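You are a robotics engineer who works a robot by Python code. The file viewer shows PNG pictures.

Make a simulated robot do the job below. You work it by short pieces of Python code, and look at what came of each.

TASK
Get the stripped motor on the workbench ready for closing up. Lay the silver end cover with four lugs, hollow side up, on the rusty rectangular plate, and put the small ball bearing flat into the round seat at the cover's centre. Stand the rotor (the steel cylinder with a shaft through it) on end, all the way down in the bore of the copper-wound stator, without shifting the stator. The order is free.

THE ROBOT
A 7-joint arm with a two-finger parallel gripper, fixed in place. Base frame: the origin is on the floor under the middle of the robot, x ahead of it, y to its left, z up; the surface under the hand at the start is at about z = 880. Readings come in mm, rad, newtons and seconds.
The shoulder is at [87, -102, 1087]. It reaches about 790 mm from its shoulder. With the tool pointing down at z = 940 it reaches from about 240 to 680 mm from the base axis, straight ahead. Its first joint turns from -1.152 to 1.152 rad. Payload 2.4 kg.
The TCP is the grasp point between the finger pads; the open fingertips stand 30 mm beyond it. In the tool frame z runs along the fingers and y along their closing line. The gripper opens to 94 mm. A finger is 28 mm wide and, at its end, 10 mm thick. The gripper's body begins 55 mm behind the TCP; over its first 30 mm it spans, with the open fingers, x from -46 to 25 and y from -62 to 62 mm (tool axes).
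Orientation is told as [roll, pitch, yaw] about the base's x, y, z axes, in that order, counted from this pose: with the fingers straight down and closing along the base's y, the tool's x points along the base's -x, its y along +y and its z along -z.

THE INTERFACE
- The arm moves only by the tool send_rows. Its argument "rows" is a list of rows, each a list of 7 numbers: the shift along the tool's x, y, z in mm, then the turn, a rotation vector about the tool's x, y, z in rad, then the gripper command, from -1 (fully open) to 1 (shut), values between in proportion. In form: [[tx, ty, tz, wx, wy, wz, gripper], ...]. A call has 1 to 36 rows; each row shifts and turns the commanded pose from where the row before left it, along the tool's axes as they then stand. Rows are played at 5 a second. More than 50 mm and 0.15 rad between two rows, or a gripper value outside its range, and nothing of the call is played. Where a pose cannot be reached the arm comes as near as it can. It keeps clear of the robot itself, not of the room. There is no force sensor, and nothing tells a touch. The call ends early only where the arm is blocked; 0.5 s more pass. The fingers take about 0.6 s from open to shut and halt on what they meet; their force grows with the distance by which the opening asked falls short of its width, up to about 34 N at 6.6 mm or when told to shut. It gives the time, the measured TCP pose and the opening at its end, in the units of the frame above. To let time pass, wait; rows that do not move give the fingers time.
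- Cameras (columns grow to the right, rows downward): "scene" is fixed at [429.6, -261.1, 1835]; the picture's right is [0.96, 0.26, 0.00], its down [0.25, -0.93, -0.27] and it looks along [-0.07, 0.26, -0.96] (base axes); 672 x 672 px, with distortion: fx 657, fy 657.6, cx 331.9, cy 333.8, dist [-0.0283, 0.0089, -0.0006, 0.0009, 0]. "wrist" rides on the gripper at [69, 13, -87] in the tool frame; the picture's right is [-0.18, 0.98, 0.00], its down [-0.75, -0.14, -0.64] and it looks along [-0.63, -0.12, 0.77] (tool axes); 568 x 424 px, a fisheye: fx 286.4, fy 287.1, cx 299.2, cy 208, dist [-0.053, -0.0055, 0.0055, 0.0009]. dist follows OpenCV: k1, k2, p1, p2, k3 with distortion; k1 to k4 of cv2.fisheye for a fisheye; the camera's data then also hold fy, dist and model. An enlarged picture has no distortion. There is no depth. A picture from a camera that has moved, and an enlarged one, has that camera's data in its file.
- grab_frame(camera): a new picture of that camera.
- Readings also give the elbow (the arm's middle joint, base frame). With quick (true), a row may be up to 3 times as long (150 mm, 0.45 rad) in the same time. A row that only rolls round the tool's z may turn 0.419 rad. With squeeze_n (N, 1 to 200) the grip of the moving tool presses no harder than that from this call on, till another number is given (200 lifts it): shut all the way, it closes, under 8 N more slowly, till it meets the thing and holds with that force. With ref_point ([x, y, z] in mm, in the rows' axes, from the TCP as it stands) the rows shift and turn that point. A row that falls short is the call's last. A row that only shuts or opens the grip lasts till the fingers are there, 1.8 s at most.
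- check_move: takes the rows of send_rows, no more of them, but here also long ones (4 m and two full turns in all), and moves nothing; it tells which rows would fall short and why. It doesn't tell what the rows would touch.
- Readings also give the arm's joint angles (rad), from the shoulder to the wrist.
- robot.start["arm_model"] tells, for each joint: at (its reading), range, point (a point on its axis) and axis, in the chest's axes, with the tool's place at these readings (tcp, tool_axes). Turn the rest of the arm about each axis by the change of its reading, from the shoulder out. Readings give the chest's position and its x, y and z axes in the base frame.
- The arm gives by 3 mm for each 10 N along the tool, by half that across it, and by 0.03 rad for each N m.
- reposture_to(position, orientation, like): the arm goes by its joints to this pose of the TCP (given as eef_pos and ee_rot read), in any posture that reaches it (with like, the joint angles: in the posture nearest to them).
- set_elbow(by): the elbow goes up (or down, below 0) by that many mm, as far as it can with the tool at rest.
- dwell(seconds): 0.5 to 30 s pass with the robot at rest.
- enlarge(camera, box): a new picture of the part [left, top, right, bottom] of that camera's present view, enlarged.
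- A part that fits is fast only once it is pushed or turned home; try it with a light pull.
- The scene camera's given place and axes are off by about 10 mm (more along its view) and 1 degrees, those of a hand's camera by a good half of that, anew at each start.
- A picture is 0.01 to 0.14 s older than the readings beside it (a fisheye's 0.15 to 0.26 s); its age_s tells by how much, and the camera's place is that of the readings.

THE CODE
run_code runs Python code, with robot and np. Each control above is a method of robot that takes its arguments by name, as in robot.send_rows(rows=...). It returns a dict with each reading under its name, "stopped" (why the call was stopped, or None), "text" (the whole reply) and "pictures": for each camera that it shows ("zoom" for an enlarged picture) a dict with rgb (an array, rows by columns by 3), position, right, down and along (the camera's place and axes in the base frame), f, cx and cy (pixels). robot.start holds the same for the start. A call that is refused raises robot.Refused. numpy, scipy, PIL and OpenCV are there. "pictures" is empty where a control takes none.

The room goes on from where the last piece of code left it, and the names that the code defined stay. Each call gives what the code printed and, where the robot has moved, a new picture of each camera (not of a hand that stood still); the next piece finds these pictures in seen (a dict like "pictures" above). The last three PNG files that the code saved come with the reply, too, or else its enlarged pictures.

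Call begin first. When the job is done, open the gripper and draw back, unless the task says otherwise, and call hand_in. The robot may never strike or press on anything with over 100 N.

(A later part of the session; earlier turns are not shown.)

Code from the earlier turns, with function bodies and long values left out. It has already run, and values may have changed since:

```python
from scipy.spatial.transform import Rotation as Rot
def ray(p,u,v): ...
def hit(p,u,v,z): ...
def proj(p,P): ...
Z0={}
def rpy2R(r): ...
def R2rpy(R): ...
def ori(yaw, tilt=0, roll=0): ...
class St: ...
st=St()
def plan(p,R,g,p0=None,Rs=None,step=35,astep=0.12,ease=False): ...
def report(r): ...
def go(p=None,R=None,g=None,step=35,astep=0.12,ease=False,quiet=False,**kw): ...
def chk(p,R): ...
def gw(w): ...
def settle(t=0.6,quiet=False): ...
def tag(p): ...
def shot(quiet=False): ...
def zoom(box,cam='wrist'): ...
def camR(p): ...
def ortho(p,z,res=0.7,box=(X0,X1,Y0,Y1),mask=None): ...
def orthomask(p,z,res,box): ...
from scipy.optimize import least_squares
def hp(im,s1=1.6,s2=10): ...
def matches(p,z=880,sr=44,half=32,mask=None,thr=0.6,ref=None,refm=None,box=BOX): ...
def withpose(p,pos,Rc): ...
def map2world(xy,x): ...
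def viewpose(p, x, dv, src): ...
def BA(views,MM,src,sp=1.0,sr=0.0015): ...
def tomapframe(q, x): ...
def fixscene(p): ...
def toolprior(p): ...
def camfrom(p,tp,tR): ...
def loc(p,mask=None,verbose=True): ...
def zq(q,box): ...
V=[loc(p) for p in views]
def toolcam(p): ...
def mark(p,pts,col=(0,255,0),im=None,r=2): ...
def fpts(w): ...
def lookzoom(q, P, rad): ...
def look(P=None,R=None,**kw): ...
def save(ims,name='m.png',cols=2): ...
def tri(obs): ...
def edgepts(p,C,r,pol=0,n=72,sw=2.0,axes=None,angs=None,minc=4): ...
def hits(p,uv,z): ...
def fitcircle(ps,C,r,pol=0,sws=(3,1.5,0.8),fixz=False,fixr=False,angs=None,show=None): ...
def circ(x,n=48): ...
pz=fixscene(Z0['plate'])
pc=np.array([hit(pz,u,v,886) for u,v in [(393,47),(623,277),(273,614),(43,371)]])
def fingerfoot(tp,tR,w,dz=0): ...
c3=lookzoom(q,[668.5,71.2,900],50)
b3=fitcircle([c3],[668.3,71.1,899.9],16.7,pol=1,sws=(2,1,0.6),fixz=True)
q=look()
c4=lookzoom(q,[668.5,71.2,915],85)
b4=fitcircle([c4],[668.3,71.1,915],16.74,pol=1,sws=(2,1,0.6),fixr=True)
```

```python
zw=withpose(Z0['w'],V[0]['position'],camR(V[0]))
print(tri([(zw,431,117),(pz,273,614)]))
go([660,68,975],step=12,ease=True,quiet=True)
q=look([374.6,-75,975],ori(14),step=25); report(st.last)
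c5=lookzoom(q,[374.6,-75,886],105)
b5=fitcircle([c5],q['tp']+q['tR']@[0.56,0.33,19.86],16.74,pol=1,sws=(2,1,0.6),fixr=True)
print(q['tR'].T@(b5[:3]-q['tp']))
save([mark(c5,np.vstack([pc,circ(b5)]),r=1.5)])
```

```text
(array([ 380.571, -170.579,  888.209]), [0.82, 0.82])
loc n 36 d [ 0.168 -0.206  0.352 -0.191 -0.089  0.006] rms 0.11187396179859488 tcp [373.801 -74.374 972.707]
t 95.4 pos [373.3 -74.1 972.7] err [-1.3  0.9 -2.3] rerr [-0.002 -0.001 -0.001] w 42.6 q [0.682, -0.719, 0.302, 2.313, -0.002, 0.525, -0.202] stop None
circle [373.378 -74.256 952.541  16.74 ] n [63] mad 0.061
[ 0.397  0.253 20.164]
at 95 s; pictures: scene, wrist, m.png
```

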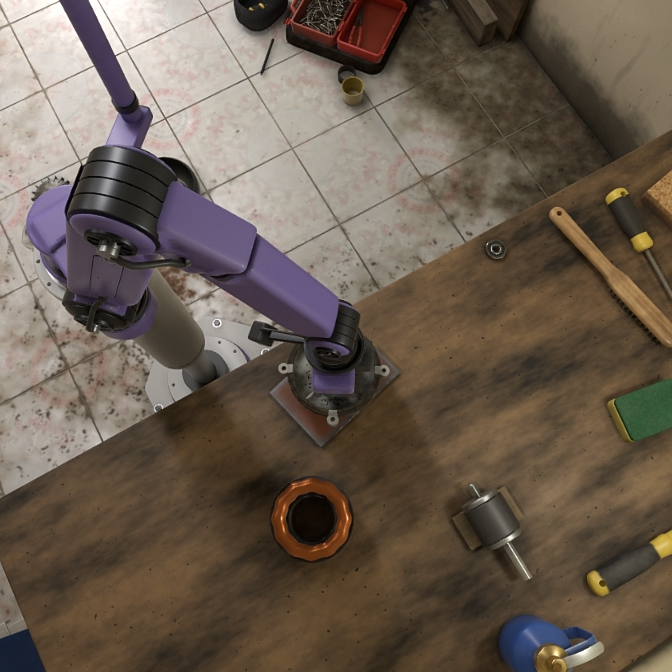

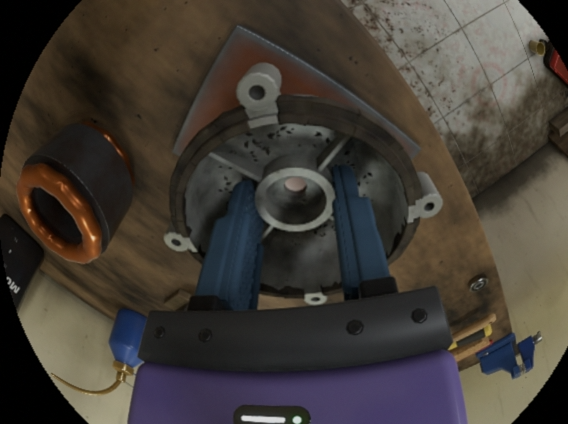

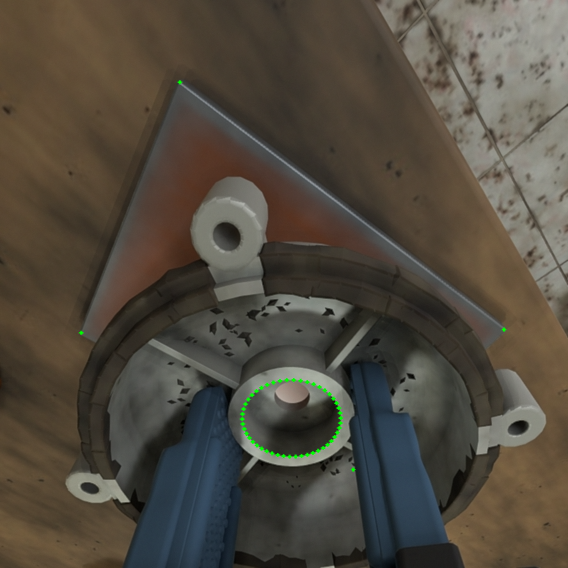

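```python
print(tri([(c5,81,333),(pz,273,614)]),tri([(c5,504,329),(pz,393,47)]),tri([(c5,81,333),(zw,431,117)]))
go([375,-75,932],step=8)
for z in (929.5,927.5,926):
    go([375,-75,z],quiet=True); q=look()
    c5=lookzoom(q,q['tp']+[0,0,-20],40)
    b5=fitcircle([c5],q['tp']+q['tR']@[0.4,0.3,20],16.74,pol=1,sws=(2,1,0.6),fixr=True); print(z,q['tR'].T@(b5[:3]-q['tp']))
```

```text
(array([ 380.524, -171.121,  886.303]), [0.15, 0.15]) (array([368.751,  21.547, 886.049]), [0.11, 0.11]) (array([ 379.578, -169.759,  889.103]), [0.45, 0.45])
t 97.0 pos [374.4 -75.1 931.5] err [-0.6 -0.1 -0.5] rerr [-0.001 -0.003 -0.001] w 42.6 q [0.681, -0.714, 0.449, 2.328, -0.003, 0.363, -0.206] stop None
loc n 27 d [-1.116  0.115 -0.587  0.497  0.257 -0.206] rms 0.15043791287425026 tcp [374.541 -74.886 928.486]
circle [373.84  -74.669 908.781  16.74 ] n [65] mad 0.027
929.5 [ 0.643  0.408 19.704]
loc n 24 d [-0.759 -0.845 -0.24   0.078  0.433  0.118] rms 0.1563943889429329 tcp [374.665 -75.085 927.391]
circle [373.931 -74.843 907.785  16.74 ] n [65] mad 0.021
927.5 [ 0.704  0.428 19.603]
loc n 25 d [-0.807 -0.916 -0.284  0.021  0.515 -0.011] rms 0.14731411865197025 tcp [374.664 -75.16  927.344]
circle [373.946 -74.92  907.726  16.74 ] n [65] mad 0.022
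926 [ 0.685  0.423 19.616]
at 100 s; pictures: scene, wrist, 151_zoom.png, 155_zoom.png, 159_zoom.png
```

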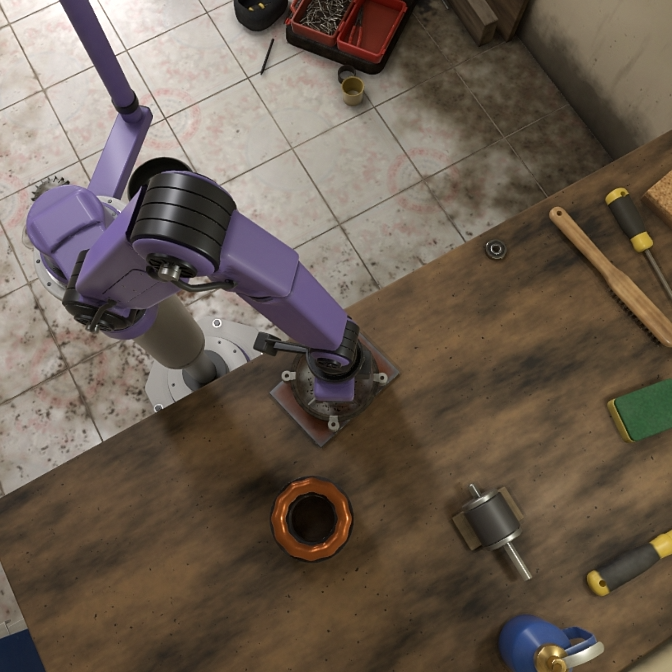

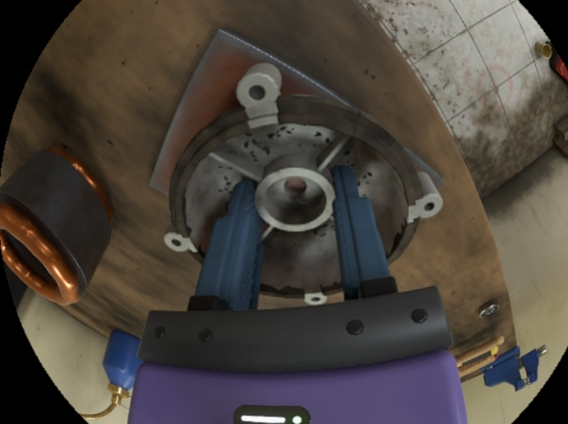

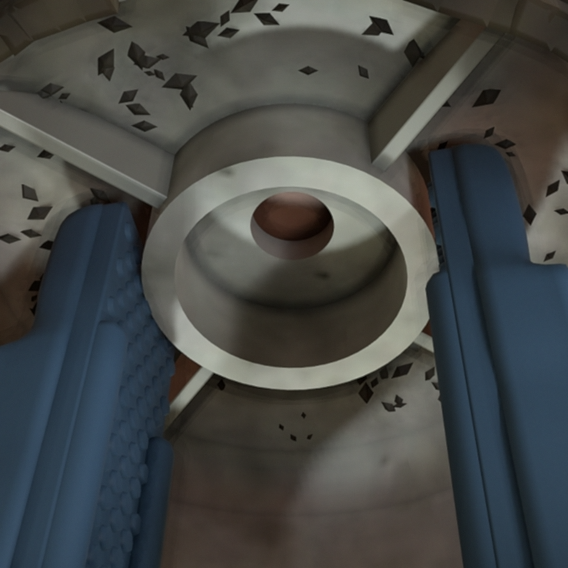

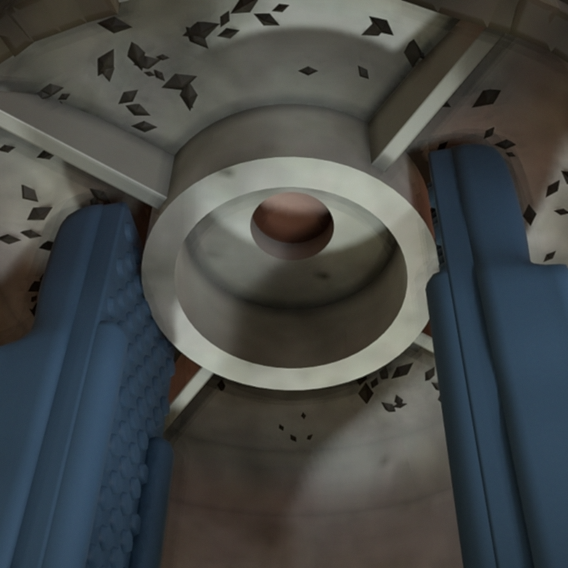

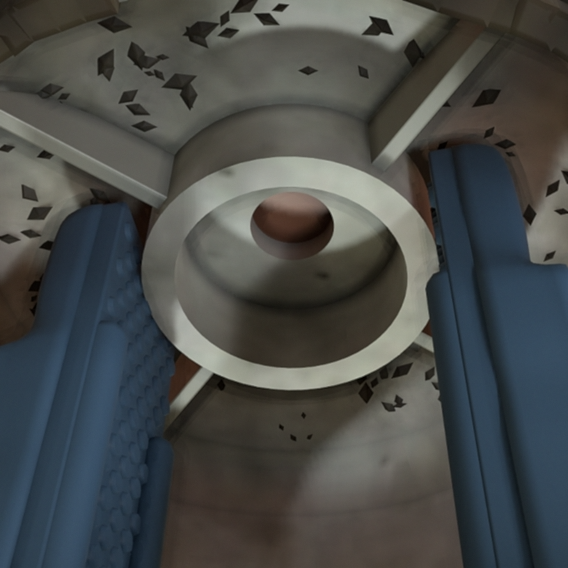

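```python
go([375,-75,927.5],quiet=True)
go(g=gw(53)); settle(0.5,True)
go([375,-75,945],step=6,quiet=True)
q=look([375,-75,985],step=15); c6=lookzoom(q,[374,-75,908],45)
seat=fitcircle([c6],[374,-75,907.8],16.74,pol=1,sws=(2,1,0.6),fixr=True)
B0=hit(fixscene(Z0['bear']),338,334,890); print(B0)
q=look([B0[0],B0[1],985],ori(14)); b1=lookzoom(q,B0,30)
q=look([B0[0]+15,B0[1]-15,965],ori(-45)); b2=lookzoom(q,B0,30)
save([c6,b1,b2],cols=3)
```

```text
t 101.9 pos [375.5 -73.4 926.7] err [ 0.5  1.6 -0.8] rerr [-0.001 -0.003 -0.   ] w 52.5 q [0.679, -0.714, 0.466, 2.33, -0.002, 0.342, -0.204] stop None
loc n 60 d [-0.646  0.913 -0.15   0.613  0.738  0.066] rms 0.10756430406786892 tcp [373.781 -74.31  982.73 ]
circle [373.99 -73.83 907.99  16.74] n [72] mad 0.021
[560.842 191.994 890.   ]
loc n 186 d [ 0.111  0.802  0.264  0.672  1.045 -1.78 ] rms 0.11844283251483083 tcp [560.794 193.343 982.967]
loc n 61 d [ 0.39   1.461  0.51  -0.733  0.301  0.909] rms 0.10116424249304264 tcp [576.48  179.412 963.821]
at 113 s; pictures: scene, wrist, m.png
```

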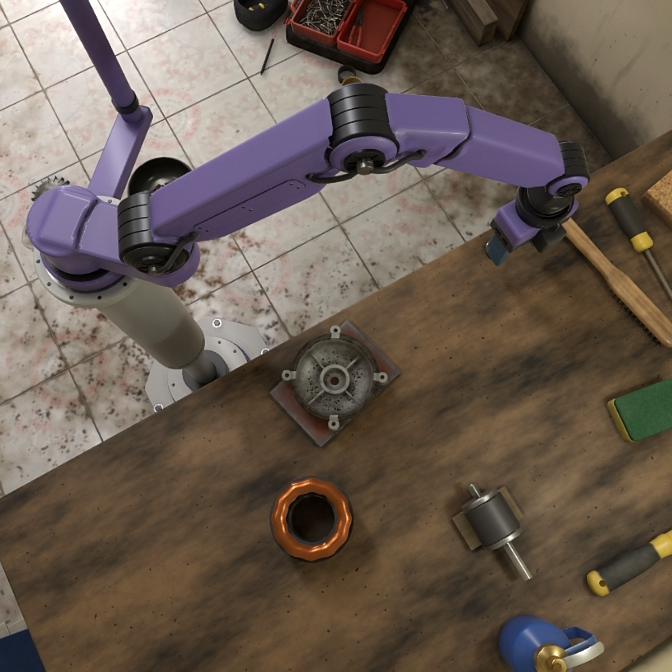

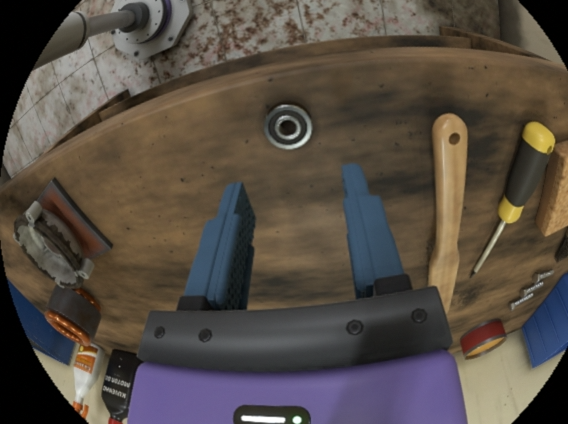

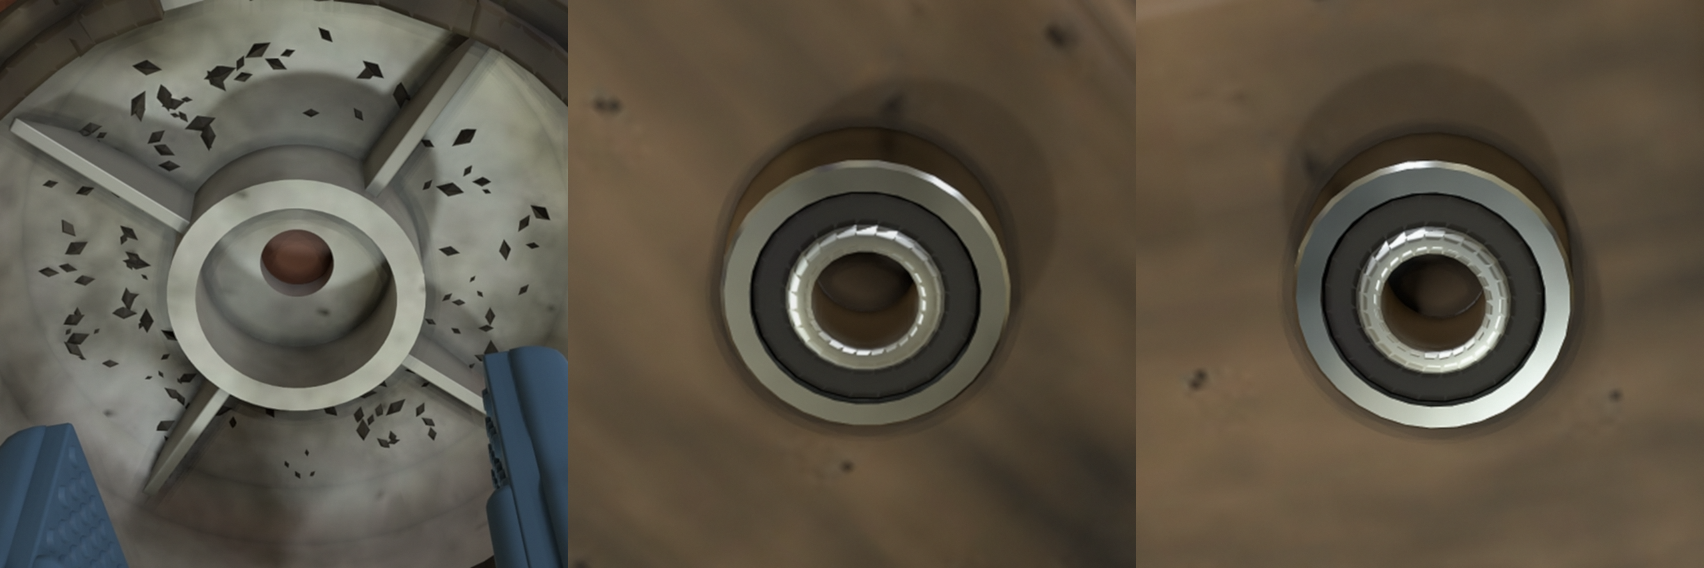

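```python
bs=fixscene(Z0['bear'])
print(tri([(b1,866-568,297),(b2,1434-1136,299),(bs,339,333)]))
br_in=fitcircle([b1,b2,bs],[*B0[:2],891],12.8,pol=1,sws=(1.5,0.8,0.5))
br_o=fitcircle([b1,b2,bs],br_in[:3],16,pol=-1,sws=(1.5,0.8,0.5))
save([mark(p,np.vstack([circ(br_in),circ(br_o),circ([*br_o[:2],880,br_o[3]])]),r=1) for p in (b1,b2,bs)],cols=3)
```

```text
(array([561.169, 192.729, 889.246]), [0.33, 0.25, 0.2])
circle [561.286 192.345 890.323  12.779] n [44, 72, 68] mad 0.112
circle [561.086 192.286 889.537  15.86 ] n [46, 68, 69] mad 0.183
at 113 s; pictures: none, as the robot has not moved
```

View /workdir/runs/start0/m.png

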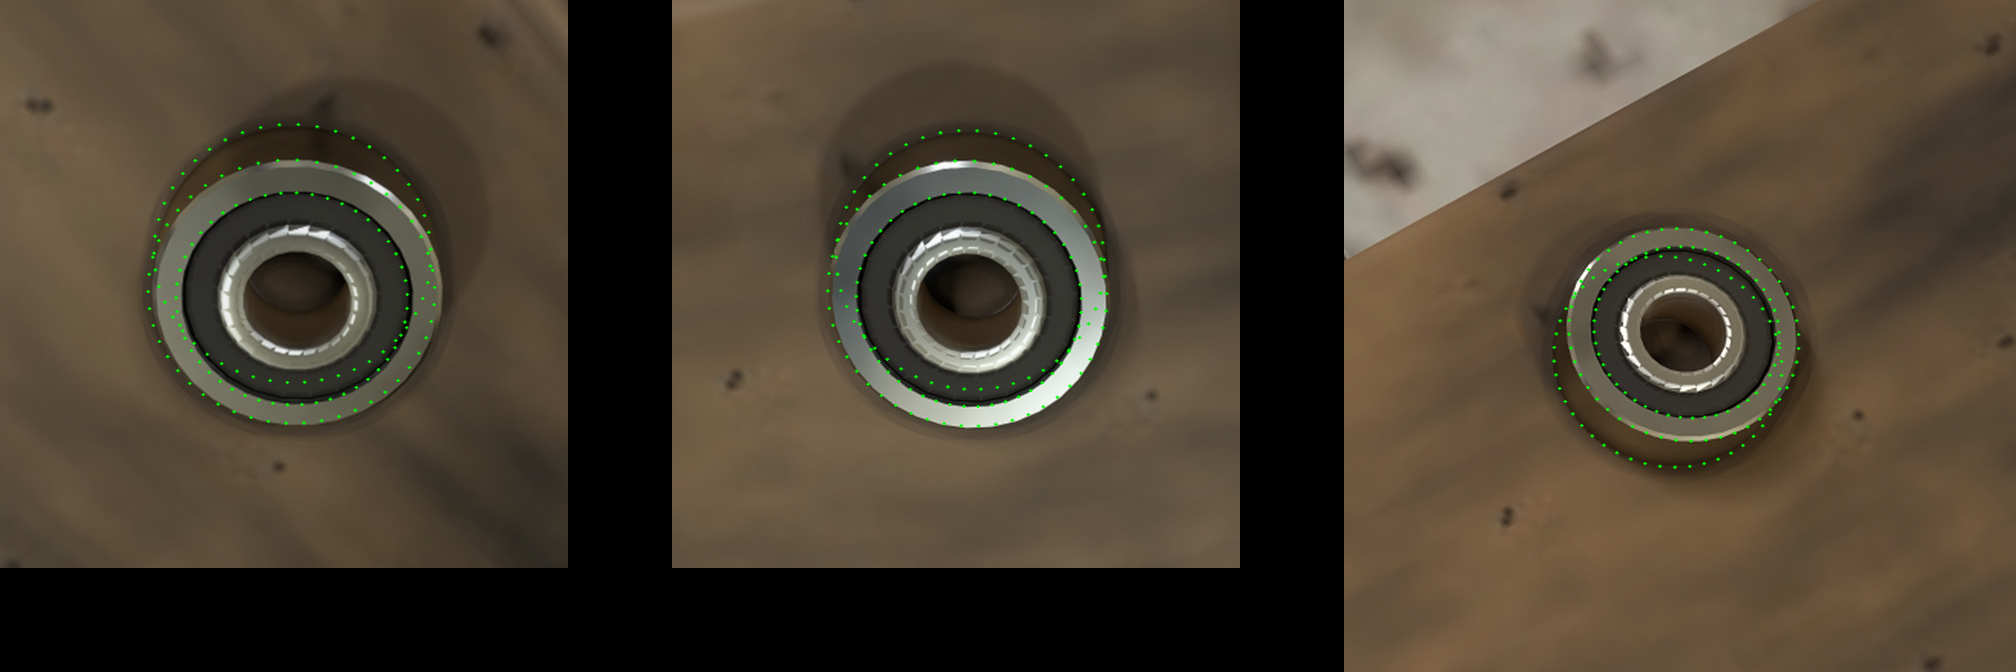

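```python
q=look([561.2,192,935],ori(14),g=gw(44)); report(st.last)
def bearfit(q,C,rad=26):
    z=lookzoom(q,C,rad)
    x=fitcircle([z],C,12.78,pol=1,sws=(2,1,0.5),fixr=True)
    print('in tool',q['tR'].T@(x[:3]-q['tp']))
    return z,x
z1,x1_=bearfit(q,[561.2,192.3,890.2])
d=x1_[:2]-q['tp'][:2]
go([*(st.p[:2]+d),922],step=5,quiet=True)
q=look(); report(st.last)
z2,x2_=bearfit(q,[561.2,192.3,890.2])
save([mark(z1,circ(x1_),r=1),mark(z2,circ(x2_),r=1)])
```

```text
loc n 131 d [ 0.129  0.869  0.158 -0.166  1.046  0.573] rms 0.14732251348372613 tcp [560.882 193.641 933.708]
t 117.2 pos [560.4 192.2 932.4] err [-0.8  0.2 -2.6] rerr [-0.003 -0.002 -0.005] w 43.6 q [0.131, -0.59, 0.922, 1.307, -0.005, 0.913, 0.222] stop None
circle [560.836 192.856 890.615  12.78 ] n [72] mad 0.019
in tool [ 0.232 -0.606 43.096]
loc n 105 d [-0.03   0.519  0.965 -1.231  0.279 -0.426] rms 0.13333217434047148 tcp [561.15  192.518 920.614]
t 119.0 pos [561.  190.9 919. ] err [-0.154 -0.315 -3.   ] rerr [-0.003 -0.002 -0.005] w 43.6 q [0.131, -0.586, 0.948, 1.311, -0.005, 0.885, 0.22] stop None
circle [560.813 192.838 890.623  12.78 ] n [72] mad 0.017
in tool [ 0.253  0.489 29.989]
at 119 s; pictures: scene, wrist, m.png
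```

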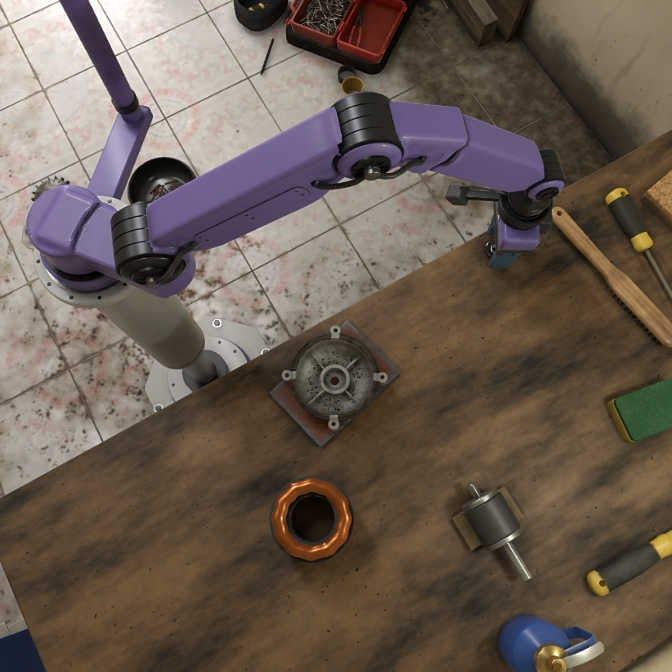

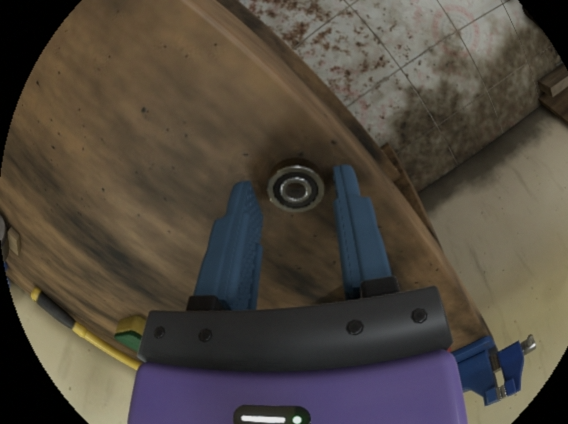

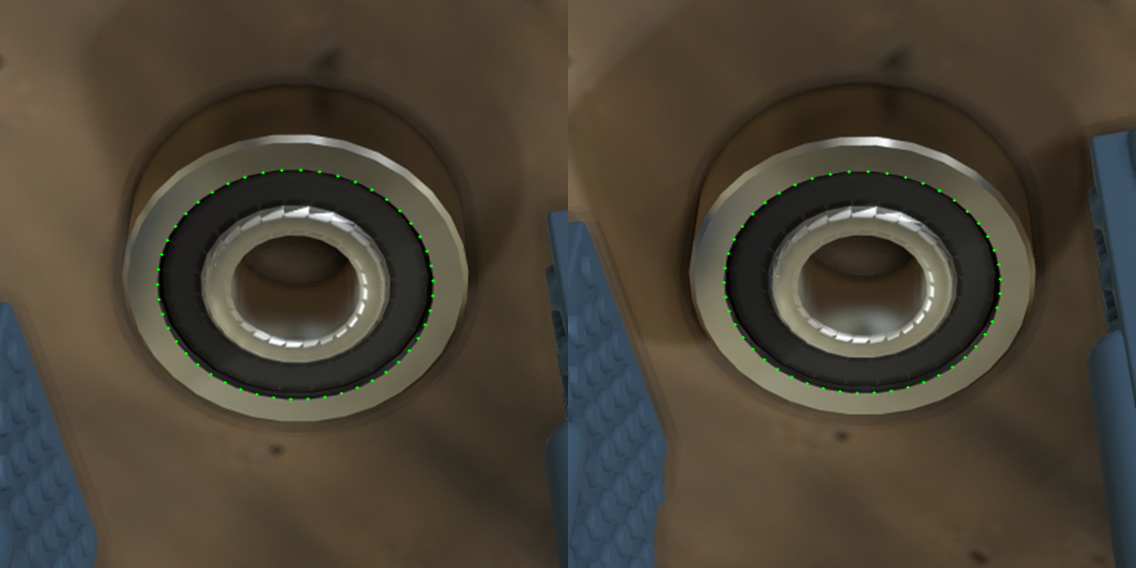

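```python
go(st.p+[-0.3,0.2,-5.2],step=3,quiet=True)
q=look(); z2,x2_=bearfit(q,[560.8,192.8,890.6])
go(g=1.0,squeeze_n=14); settle(0.8)
q=look(); z3,x3_=bearfit(q,[560.8,192.8,890.6])
go(st.p+[0,0,20],step=6,quiet=True)
q=look(); z4,x4_=bearfit(q,q['tp']+q['tR']@[0.2,0.3,25]); report(st.last)
save([mark(z3,circ(x3_),r=1),mark(z4,circ(x4_),r=1)])
```

```text
loc n 98 d [-0.063  1.071  0.7   -0.582  0.313  0.035] rms 0.15233123330608928 tcp [560.919 193.475 915.896]
circle [560.712 192.836 890.714  12.78 ] n [72] mad 0.019
in tool [ 0.351 -0.481 25.184]
t 121.5 pos [560.7 192.6 915.6] err [-0.154  1.185 -1.2  ] rerr [-0.003 -0.002 -0.005] w 31.1 q [0.129, -0.586, 0.958, 1.309, -0.005, 0.874, 0.222] stop None
t 122.3 pos [560.7 192.6 915.6] err [-0.154  1.185 -1.2  ] rerr [-0.003 -0.002 -0.005] w 31.1 q [0.129, -0.586, 0.958, 1.309, -0.005, 0.874, 0.222] stop None
loc n 91 d [ 0.001  0.992  0.638 -0.566 -0.016 -0.244] rms 0.1532030428560598 tcp [560.98  193.344 915.832]
circle [560.577 193.548 890.697  12.78 ] n [71] mad 0.022
in tool [ 0.349  0.386 25.134]
loc n 127 d [ 0.8    0.814  0.612 -0.38   0.002  0.185] rms 0.1386989533399389 tcp [560.522 194.169 935.447]
circle [560.156 194.367 910.249  12.78 ] n [72] mad 0.018
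in tool [ 0.31   0.372 25.197]
t 124.9 pos [559.6 192.7 934.4] err [-1.254  1.285 -2.4  ] rerr [-0.003 -0.002 -0.005] w 31.1 q [0.126, -0.585, 0.916, 1.311, -0.005, 0.915, 0.222] stop None
at 125 s; pictures: scene, wrist, m.png
```

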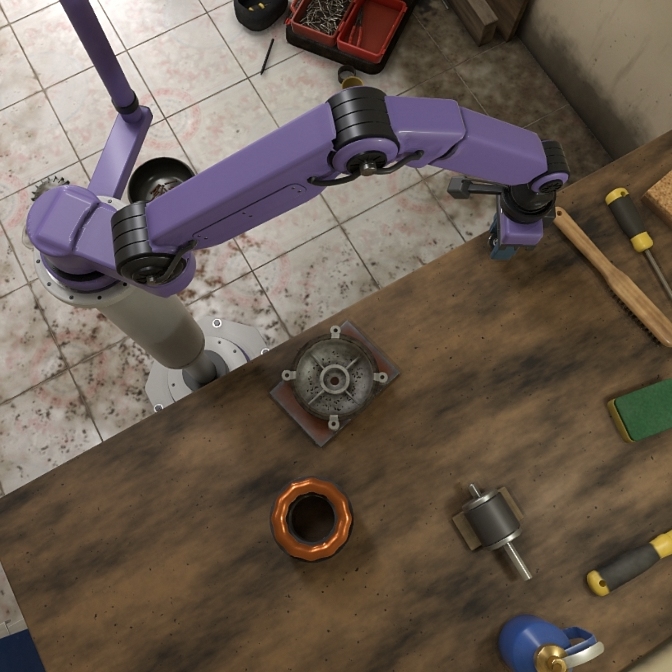

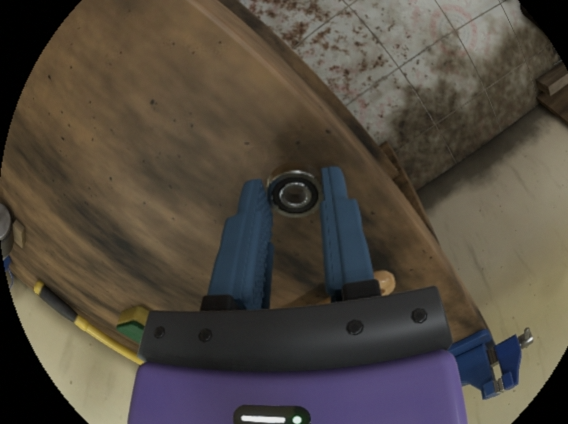

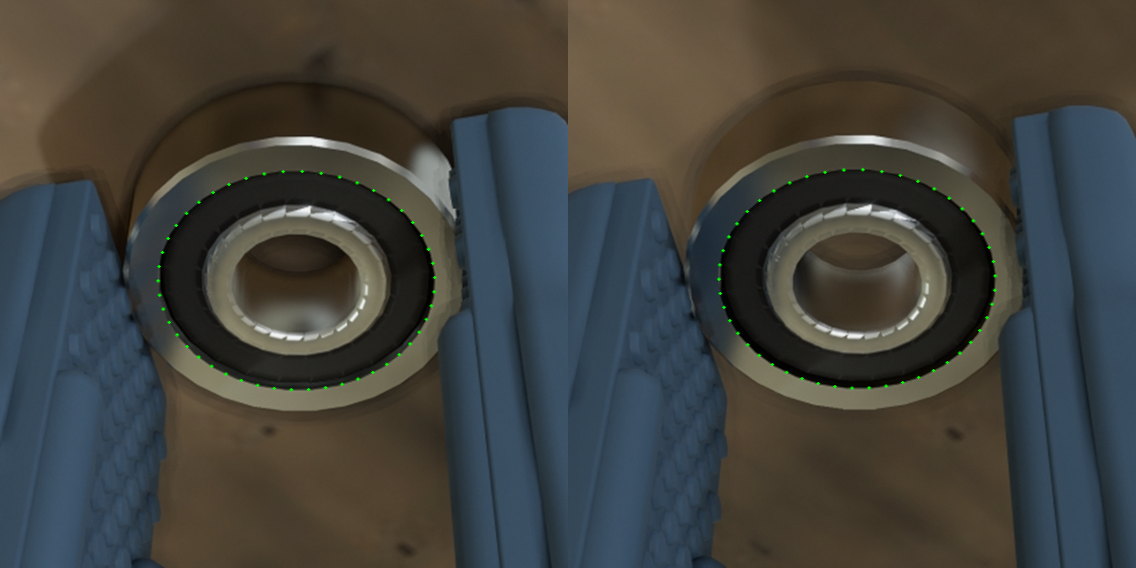

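```python
go([555,185,990],step=20,ease=True,quiet=True)
go([374.3,-74.3,990],step=25,ease=True,quiet=True)
q=look([374.3,-74.3,962],step=10)
def seatfit(q,C):
    z=lookzoom(q,C,36)
    a=fitcircle([z],C,16.74,pol=1,sws=(1.5,0.8,0.5),fixr=True,fixz=True)
    b=fitcircle([z],C,21.52,pol=-1,sws=(1.5,0.8,0.5),fixr=True,fixz=True)
    c=fitcircle([z],q['tp']+q['tR']@[0.3,0.37,25.2],12.78,pol=1,sws=(1,0.5),fixr=True)
    print('bearing in tool',q['tR'].T@(c[:3]-q['tp']),'seat in tool',q['tR'].T@(a[:3]-q['tp']),q['tR'].T@(b[:3]-q['tp']))
    bb=q['tp']+q['tR']@[-0.1,0.3,35.8]; print('bearing bottom',bb,'seat-bearing',(a[:3]+b[:3])/2-bb)
    return mark(z,np.vstack([circ(a),circ(b),circ(c)]),r=1),(a[:3]+b[:3])/2-bb
im,d=seatfit(q,[374,-73.9,908]); save([im])
```

```text
loc n 34 d [-0.266  0.849  0.395 -0.073 -0.154  0.614] rms 0.09659939227575579 tcp [374.663 -73.074 960.786]
circle [374.053 -73.813 908.     16.74 ] n [33] mad 0.026
circle [374.162 -73.738 908.     21.52 ] n [41] mad 0.035
circle [374.521 -72.908 935.248  12.78 ] n [72] mad 0.024
bearing in tool [ 0.106  0.293 25.538] seat in tool [ 0.784 -0.369 52.788] [ 0.661 -0.322 52.788]
bearing bottom [374.733 -72.89  924.985] seat-bearing [ -0.625  -0.885 -16.985]
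at 133 s; pictures: scene, wrist, m.png
```

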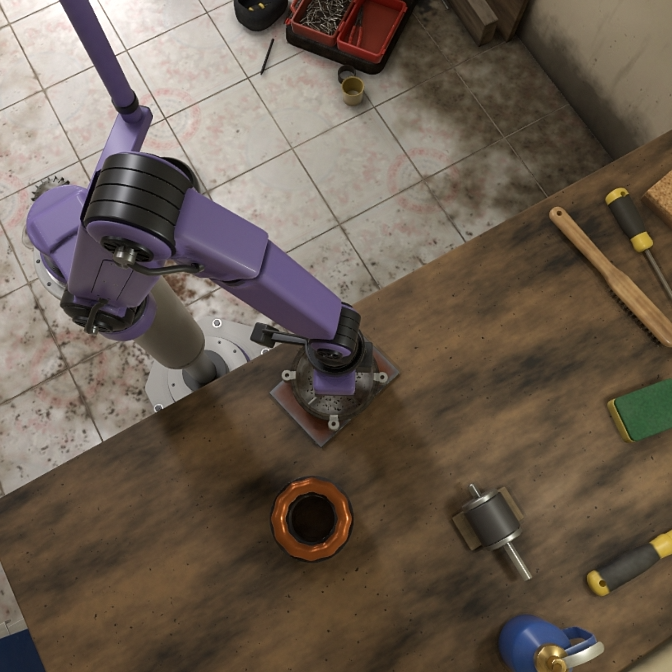

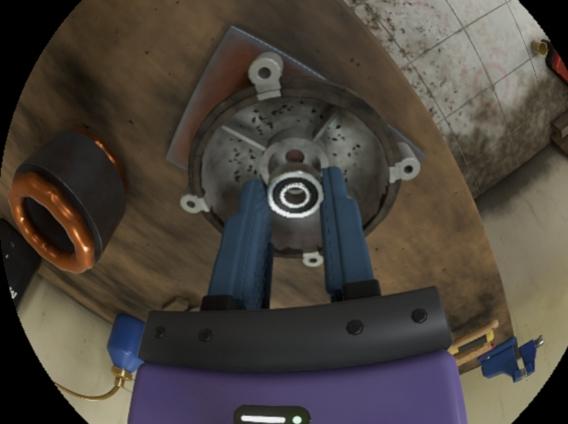

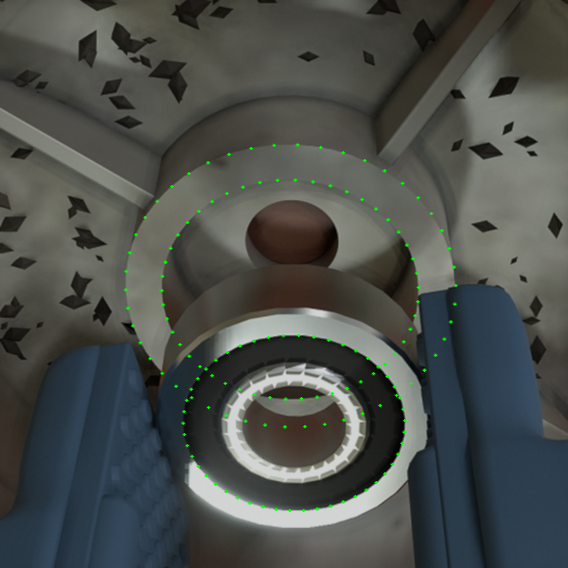

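```python
q=look(st.p+[d[0],d[1],-14.8],step=5)
im,d=seatfit(q,[374,-73.8,908]); ims=[im]
for k in range(3):
    if np.hypot(*d[:2])<0.25: break
    q=look(st.p+[d[0],d[1],0]); im,d=seatfit(q,[374,-73.8,908])
save(ims+[im])
```

```text
loc n 28 d [-1.11   0.101  0.056  0.093  0.336  0.4  ] rms 0.11558578199046908 tcp [373.969 -74.398 944.53 ]
circle [373.882 -73.93  908.     16.74 ] n [26] mad 0.022
circle [373.932 -73.854 908.     21.52 ] n [22] mad 0.027
circle [373.895 -74.268 918.881  12.78 ] n [72] mad 0.019
bearing in tool [ 0.054  0.267 25.648] seat in tool [-0.008  0.649 36.527] [-0.074  0.711 36.527]
bearing bottom [374.054 -74.244 908.729] seat-bearing [-0.147  0.352 -0.729]
loc n 30 d [-1.057  0.048  0.029  0.13   0.368  0.257] rms 0.14789202543736632 tcp [374.023 -74.449 944.502]
circle [373.927 -74.01  908.     16.74 ] n [28] mad 0.015
circle [373.975 -73.919 908.     21.52 ] n [22] mad 0.028
circle [373.927 -74.326 918.881  12.78 ] n [72] mad 0.019
bearing in tool [ 0.076  0.263 25.62 ] seat in tool [ 0.008  0.622 36.5  ] [-0.061  0.699 36.499]
bearing bottom [374.107 -74.294 908.701] seat-bearing [-0.156  0.329 -0.701]
loc n 27 d [ 0.046 -0.346 -0.196  0.05   0.171 -0.102] rms 0.11012401341675396 tcp [372.709 -73.581 945.777]
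circle [374.062 -73.715 908.     16.74 ] n [27] mad 0.04
circle [374.137 -73.734 908.     21.52 ] n [23] mad 0.026
circle [372.578 -73.415 920.228  12.78 ] n [72] mad 0.022
bearing in tool [ 0.091  0.29  25.549] seat in tool [-1.277 -0.307 37.779] [-1.345 -0.344 37.779]
bearing bottom [372.772 -73.398 909.976] seat-bearing [ 1.327 -0.327 -1.976]
loc n 28 d [-1.528 -0.169 -0.206  0.089  0.382  0.028] rms 0.10232738403658871 tcp [374.018 -74.376 945.731]
circle [374.183 -73.87  908.     16.74 ] n [29] mad 0.02
circle [374.257 -73.808 908.     21.52 ] n [21] mad 0.015
circle [373.93  -74.215 920.079  12.78 ] n [72] mad 0.026
bearing in tool [ 0.067  0.263 25.651] seat in tool [-0.251  0.578 37.729] [-0.338  0.621 37.729]
bearing bottom [374.099 -74.17  909.93 ] seat-bearing [ 0.121  0.331 -1.93 ]
at 138 s; pictures: scene, wrist, m.png
```

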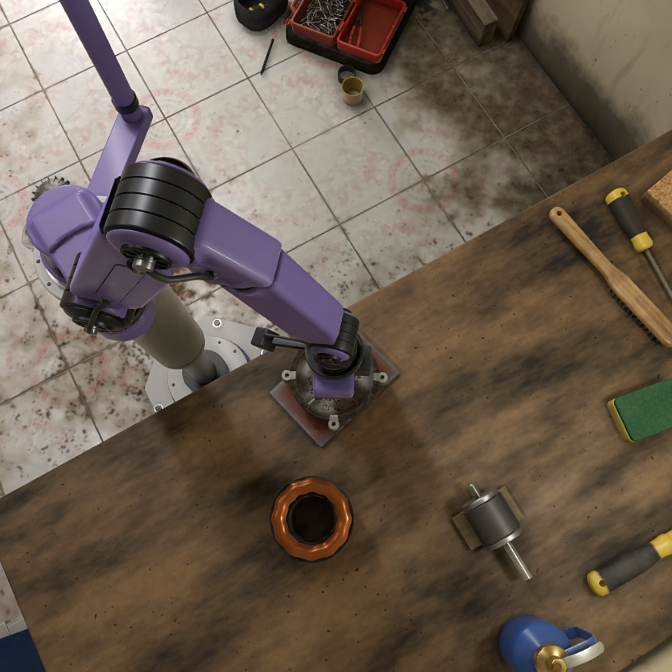

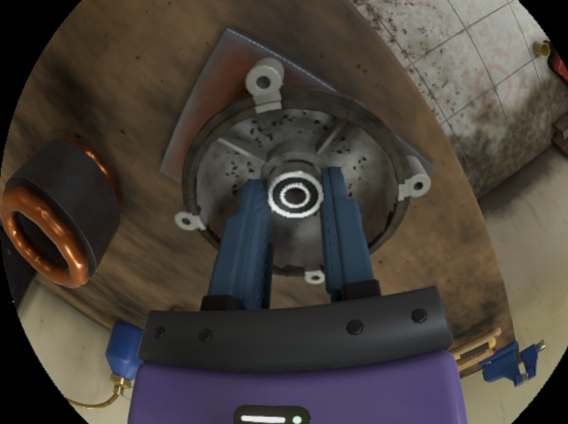

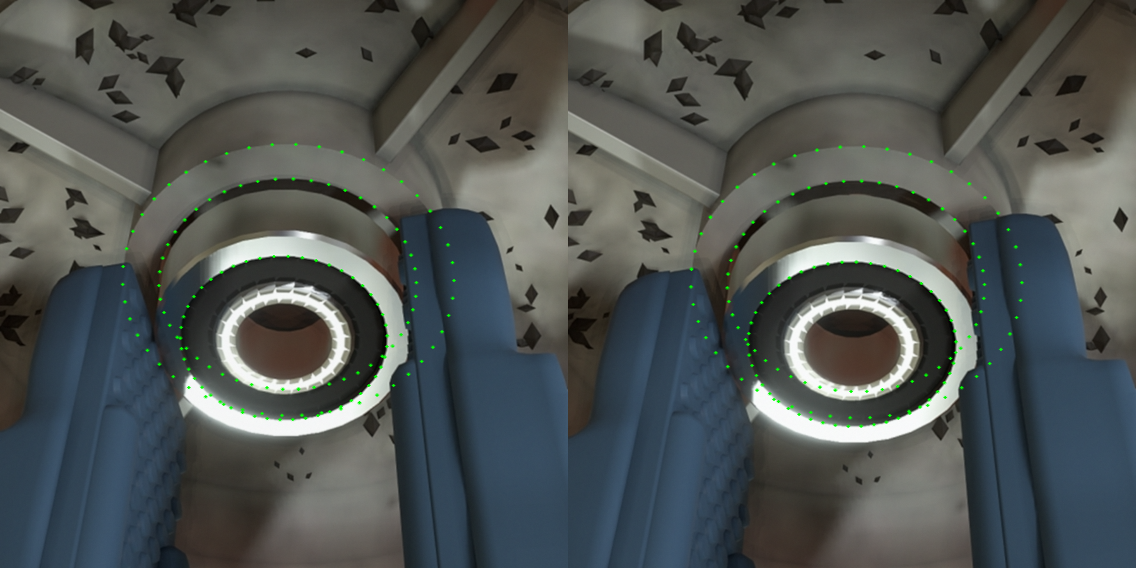

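```python
q=look(st.p+[0,0.1,-4],step=1.5); im,d=seatfit(q,[374.1,-73.8,908]); report(st.last)
save([im])
```

```text
loc n 31 d [-0.366 -0.469 -0.023 -0.109 -0.068 -0.313] rms 0.13708506113412627 tcp [374.665 -73.119 942.681]
circle [374.092 -73.615 908.     16.74 ] n [33] mad 0.026
circle [374.145 -73.578 908.     21.52 ] n [25] mad 0.019
circle [375.258 -72.95  916.128  12.78 ] n [72] mad 0.043
bearing in tool [-0.635  0.108 26.552] seat in tool [ 0.65  -0.234 34.682] [ 0.59  -0.211 34.682]
bearing bottom [374.694 -72.921 906.88 ] seat-bearing [-0.575 -0.675  1.12 ]
t 139.7 pos [374.7 -73.2 942.2] err [-0.    1.53 -1.  ] rerr [-0.003 -0.001 -0.004] w 31.1 q [0.7, -0.75, 0.412, 2.318, -0.009, 0.41, -0.183] stop None
at 140 s; pictures: scene, wrist, m.png
```

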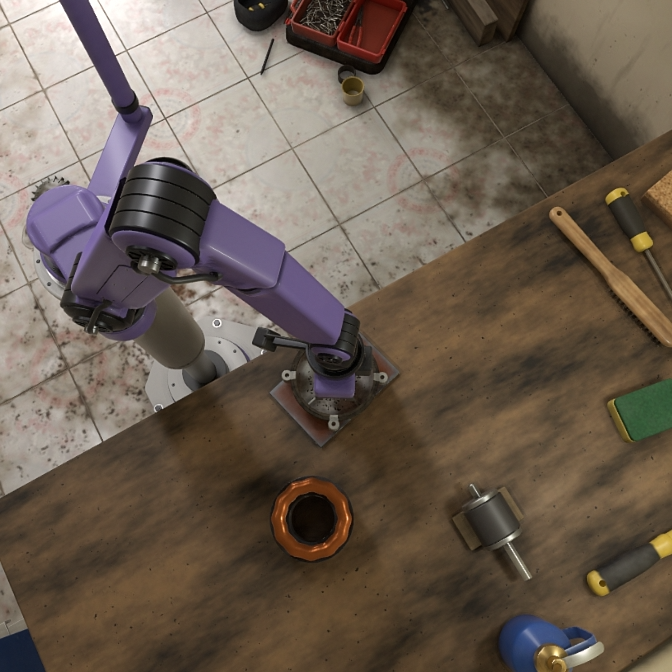

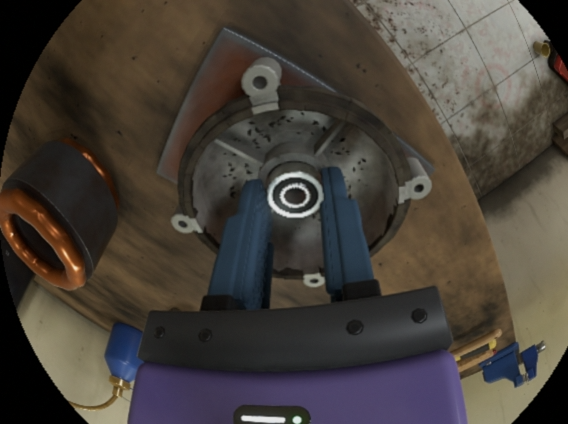

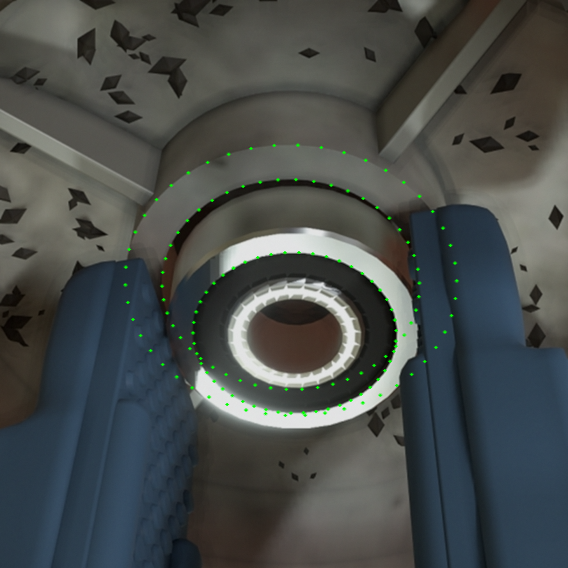

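```python
def fittilt(p,C,r,pol,sws=(1,0.5)):
    x=np.r_[C,0,0].astype(float)
    for sw in sws:
        Rr=Rot.from_rotvec([x[3],x[4],0]).as_matrix()
        E=edgepts(p,x[:3],r,pol,sw=sw,axes=(Rr[:,0],Rr[:,1]),n=144); D=np.array([ray(p,u,v)[1] for u,v in E])
        def f(y):
            n=Rot.from_rotvec([y[3],y[4],0]).as_matrix()[:,2]
            H=p['position']+D*(((y[:3]-p['position'])@n)/(D@n))[:,None]
            return np.linalg.norm(H-y[:3],axis=1)-r
        s=least_squares(f,x,loss='cauchy',f_scale=0.1); x=s.x
    print('tilted circle',x[:3],'tilt deg',np.degrees(x[3:]),'mad',np.median(abs(s.fun)).round(3)); return x
fittilt(z4,x4_[:3],12.78,1)
z=lookzoom(q,q['tp']+[0,0,-26],24); fittilt(z,q['tp']+q['tR']@[0,0.3,25.8],12.78,1)
q=look(st.p+[-0.6,-1.0,0]); im,d=seatfit(q,[374.1,-73.8,908]); report(st.last)
z=lookzoom(q,q['tp']+[0,0,-26],24); fittilt(z,q['tp']+q['tR']@[0,0.3,25.8],12.78,1)
save([im,z])
```

```text
tilted circle [560.248 194.37  910.128] tilt deg [ 0.076 -0.158] mad 0.019
tilted circle [374.424 -72.916 917.345] tilt deg [0.096 0.941] mad 0.018
loc n 29 d [-0.222  0.112 -0.321  0.182  0.215  0.121] rms 0.11323406040471261 tcp [373.806 -73.653 941.953]
circle [373.806 -73.808 908.     16.74 ] n [27] mad 0.029
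circle [373.983 -73.882 908.     21.52 ] n [34] mad 0.031
circle [376.119 -73.37  913.636  12.78 ] n [72] mad 0.21
bearing in tool [-2.277 -0.187 28.321] seat in tool [ 0.08  -0.045 33.953] [-0.074 -0.159 33.954]
bearing bottom [373.903 -73.435 906.152] seat-bearing [-0.008 -0.41   1.848]
t 140.8 pos [373.9 -73.9 942.2] err [-0.2   1.83 -1.  ] rerr [-0.003 -0.002 -0.004] w 31.1 q [0.702, -0.75, 0.412, 2.321, -0.007, 0.407, -0.183] stop None
tilted circle [373.863 -73.461 916.554] tilt deg [0.112 3.225] mad 0.019
at 141 s; pictures: scene, wrist, m.png
```

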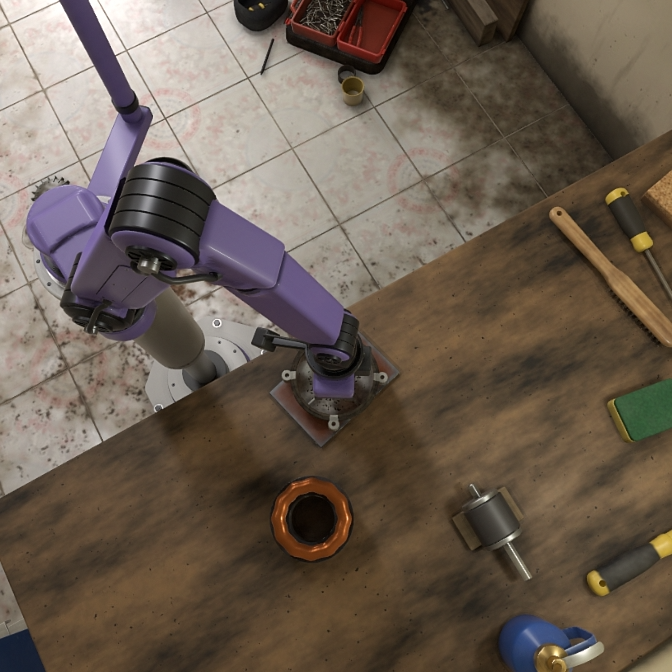

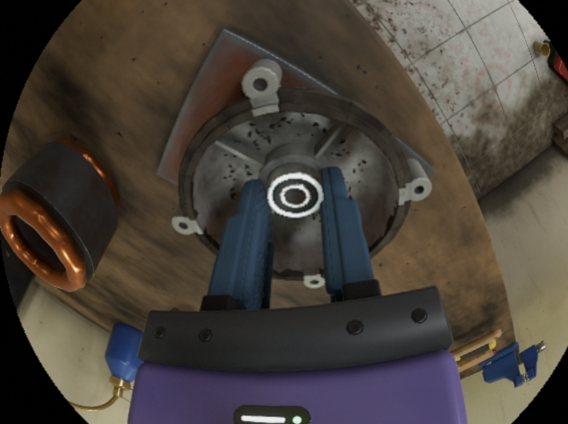

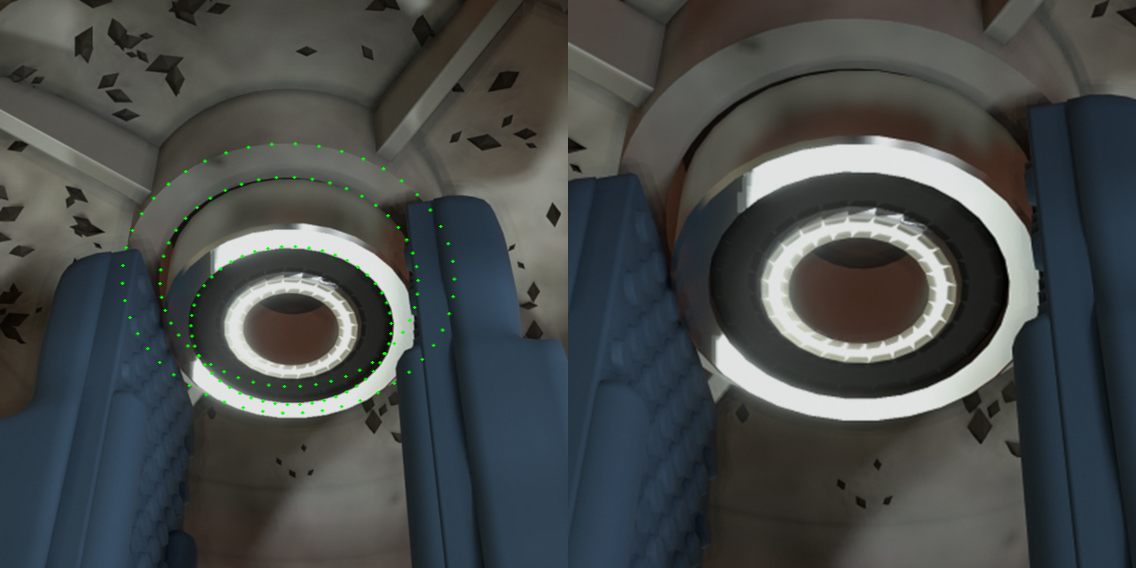

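```python
def bstat():
    q=look(); z=lookzoom(q,q['tp']+[0,0,-28],28)
    x=fittilt(z,q['tp']+q['tR']@[0,0.3,25.6],12.78,1,sws=(1.5,0.8,0.5))
    b=fitcircle([z],[374,-73.8,908],21.52,pol=-1,sws=(1.5,0.8,0.5),fixr=True,fixz=True)
    return z
go(st.p+[0.7,0,0],quiet=True); za=bstat()
go(st.p+[0,0,-1.5],quiet=True); zb=bstat(); report(st.last)
save([za,zb])
```

```text
loc n 29 d [-0.144  0.232 -0.255  0.221  0.191  0.141] rms 0.14285600963503087 tcp [373.626 -73.562 942.12 ]
tilted circle [373.504 -73.339 916.999] tilt deg [0.062 3.319] mad 0.018
circle [374.087 -73.683 908.     21.52 ] n [34] mad 0.026
loc n 25 d [ 0.233 -0.281  0.591 -0.217 -0.112  0.258] rms 0.11109887043291783 tcp [374.361 -74.161 940.721]
tilted circle [374.546 -73.924 915.532] tilt deg [-0.264  7.291] mad 0.017
circle [373.891 -73.819 908.     21.52 ] n [39] mad 0.033
t 143.2 pos [374.7 -74.2 940.3] err [-0.1   1.53 -1.4 ] rerr [-0.003 -0.002 -0.004] w 31.0 q [0.702, -0.749, 0.417, 2.321, -0.01, 0.401, -0.183] stop None
at 143 s; pictures: scene, wrist, m.png
```

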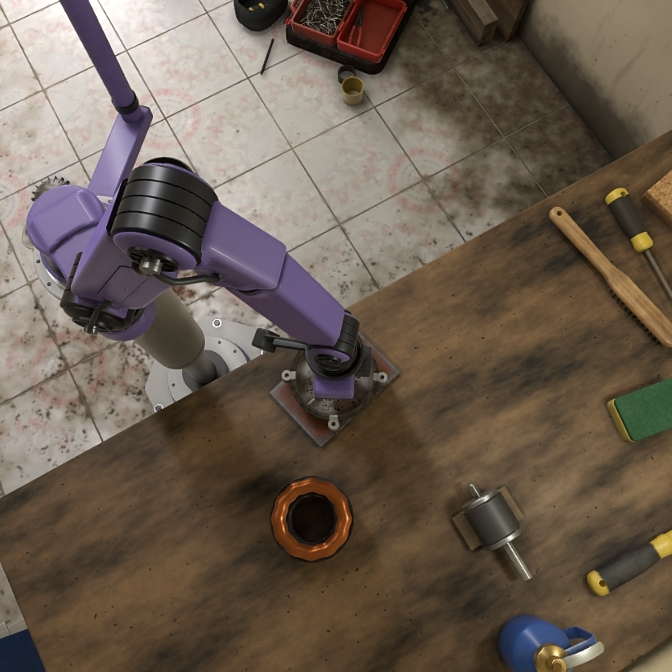

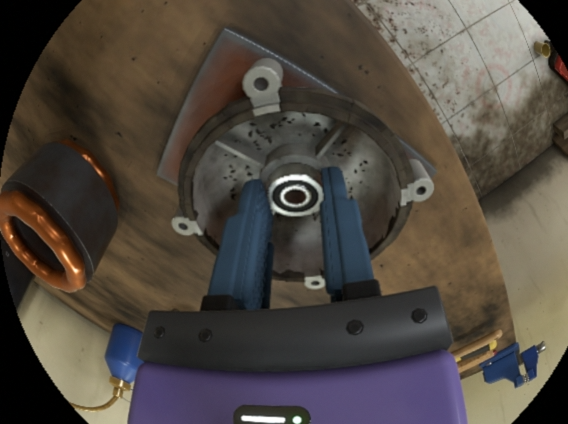

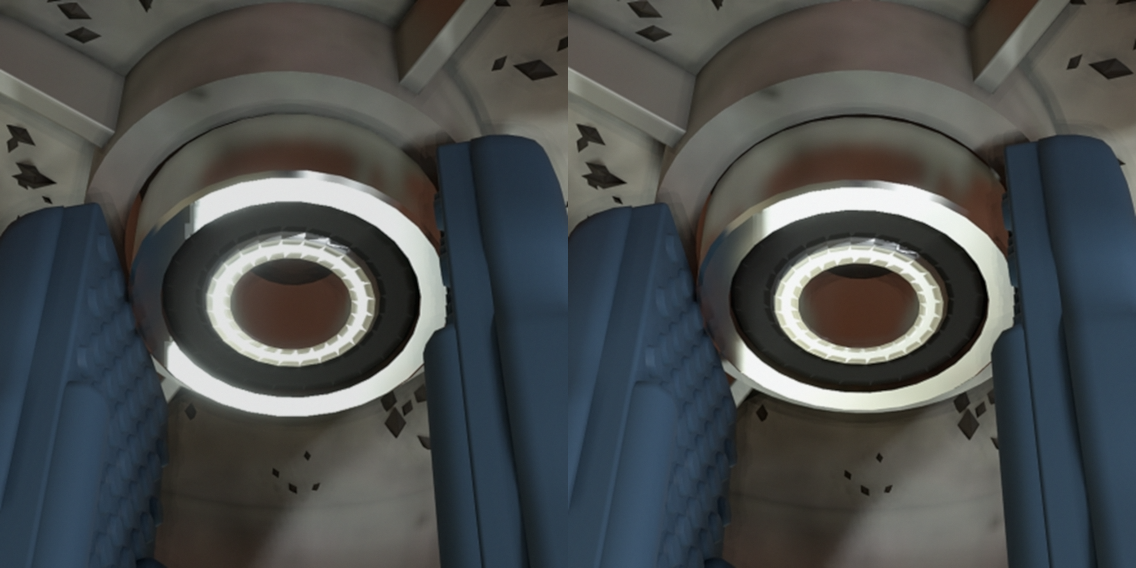

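```python
def bstat():
    q=look(); z=lookzoom(q,q['tp']+[0,0,-28],28)
    global bx
    Rr=Rot.from_rotvec([bx[3],bx[4],0]).as_matrix()
    x=fittilt2(z,np.r_[q['tp']+q['tR']@[0,0.3,25.4],bx[3:]],12.78,1,sws=(1.5,0.8,0.5)); bx=x
    b=fitcircle([z],[374,-73.8,908],21.52,pol=-1,sws=(1.5,0.8,0.5),fixr=True,fixz=True)
    n=Rot.from_rotvec([x[3],x[4],0]).as_matrix()[:,2]
    print('bottom centre - seat',x[:3]-10.3*n-b[:3])
    return z
def fittilt2(p,x,r,pol,sws=(1,0.5)):
    for sw in sws:
        Rr=Rot.from_rotvec([x[3],x[4],0]).as_matrix()
        E=edgepts(p,x[:3],r,pol,sw=sw,axes=(Rr[:,0],Rr[:,1]),n=144); D=np.array([ray(p,u,v)[1] for u,v in E])
        def f(y):
            n=Rot.from_rotvec([y[3],y[4],0]).as_matrix()[:,2]
            H=p['position']+D*(((y[:3]-p['position'])@n)/(D@n))[:,None]
            return np.linalg.norm(H-y[:3],axis=1)-r
        s=least_squares(f,x,loss='cauchy',f_scale=0.1); x=s.x
    print('tilted circle',x[:3],'tilt deg',np.degrees(x[3:]),'mad',np.median(abs(s.fun)).round(3)); return x
bx=np.array([0,0,0,0,0.12])
go(st.p+[1.0,0,0.4],quiet=True); za=bstat(); report(st.last)
save([za])
```

```text
loc n 26 d [ 0.228 -0.359  0.501 -0.219 -0.077  0.414] rms 0.11395013088866245 tcp [374.356 -74.235 940.59 ]
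tilted circle [374.521 -73.996 915.392] tilt deg [-0.289  7.313] mad 0.02
circle [373.747 -73.873 908.     21.52 ] n [39] mad 0.041
bottom centre - seat [-0.537 -0.175 -2.824]
t 144.2 pos [374.7 -74.2 940.2] err [-1.1   1.53 -1.9 ] rerr [-0.003 -0.001 -0.004] w 31.0 q [0.702, -0.749, 0.417, 2.32, -0.01, 0.403, -0.183] stop None
at 144 s; pictures: scene, wrist, m.png
```

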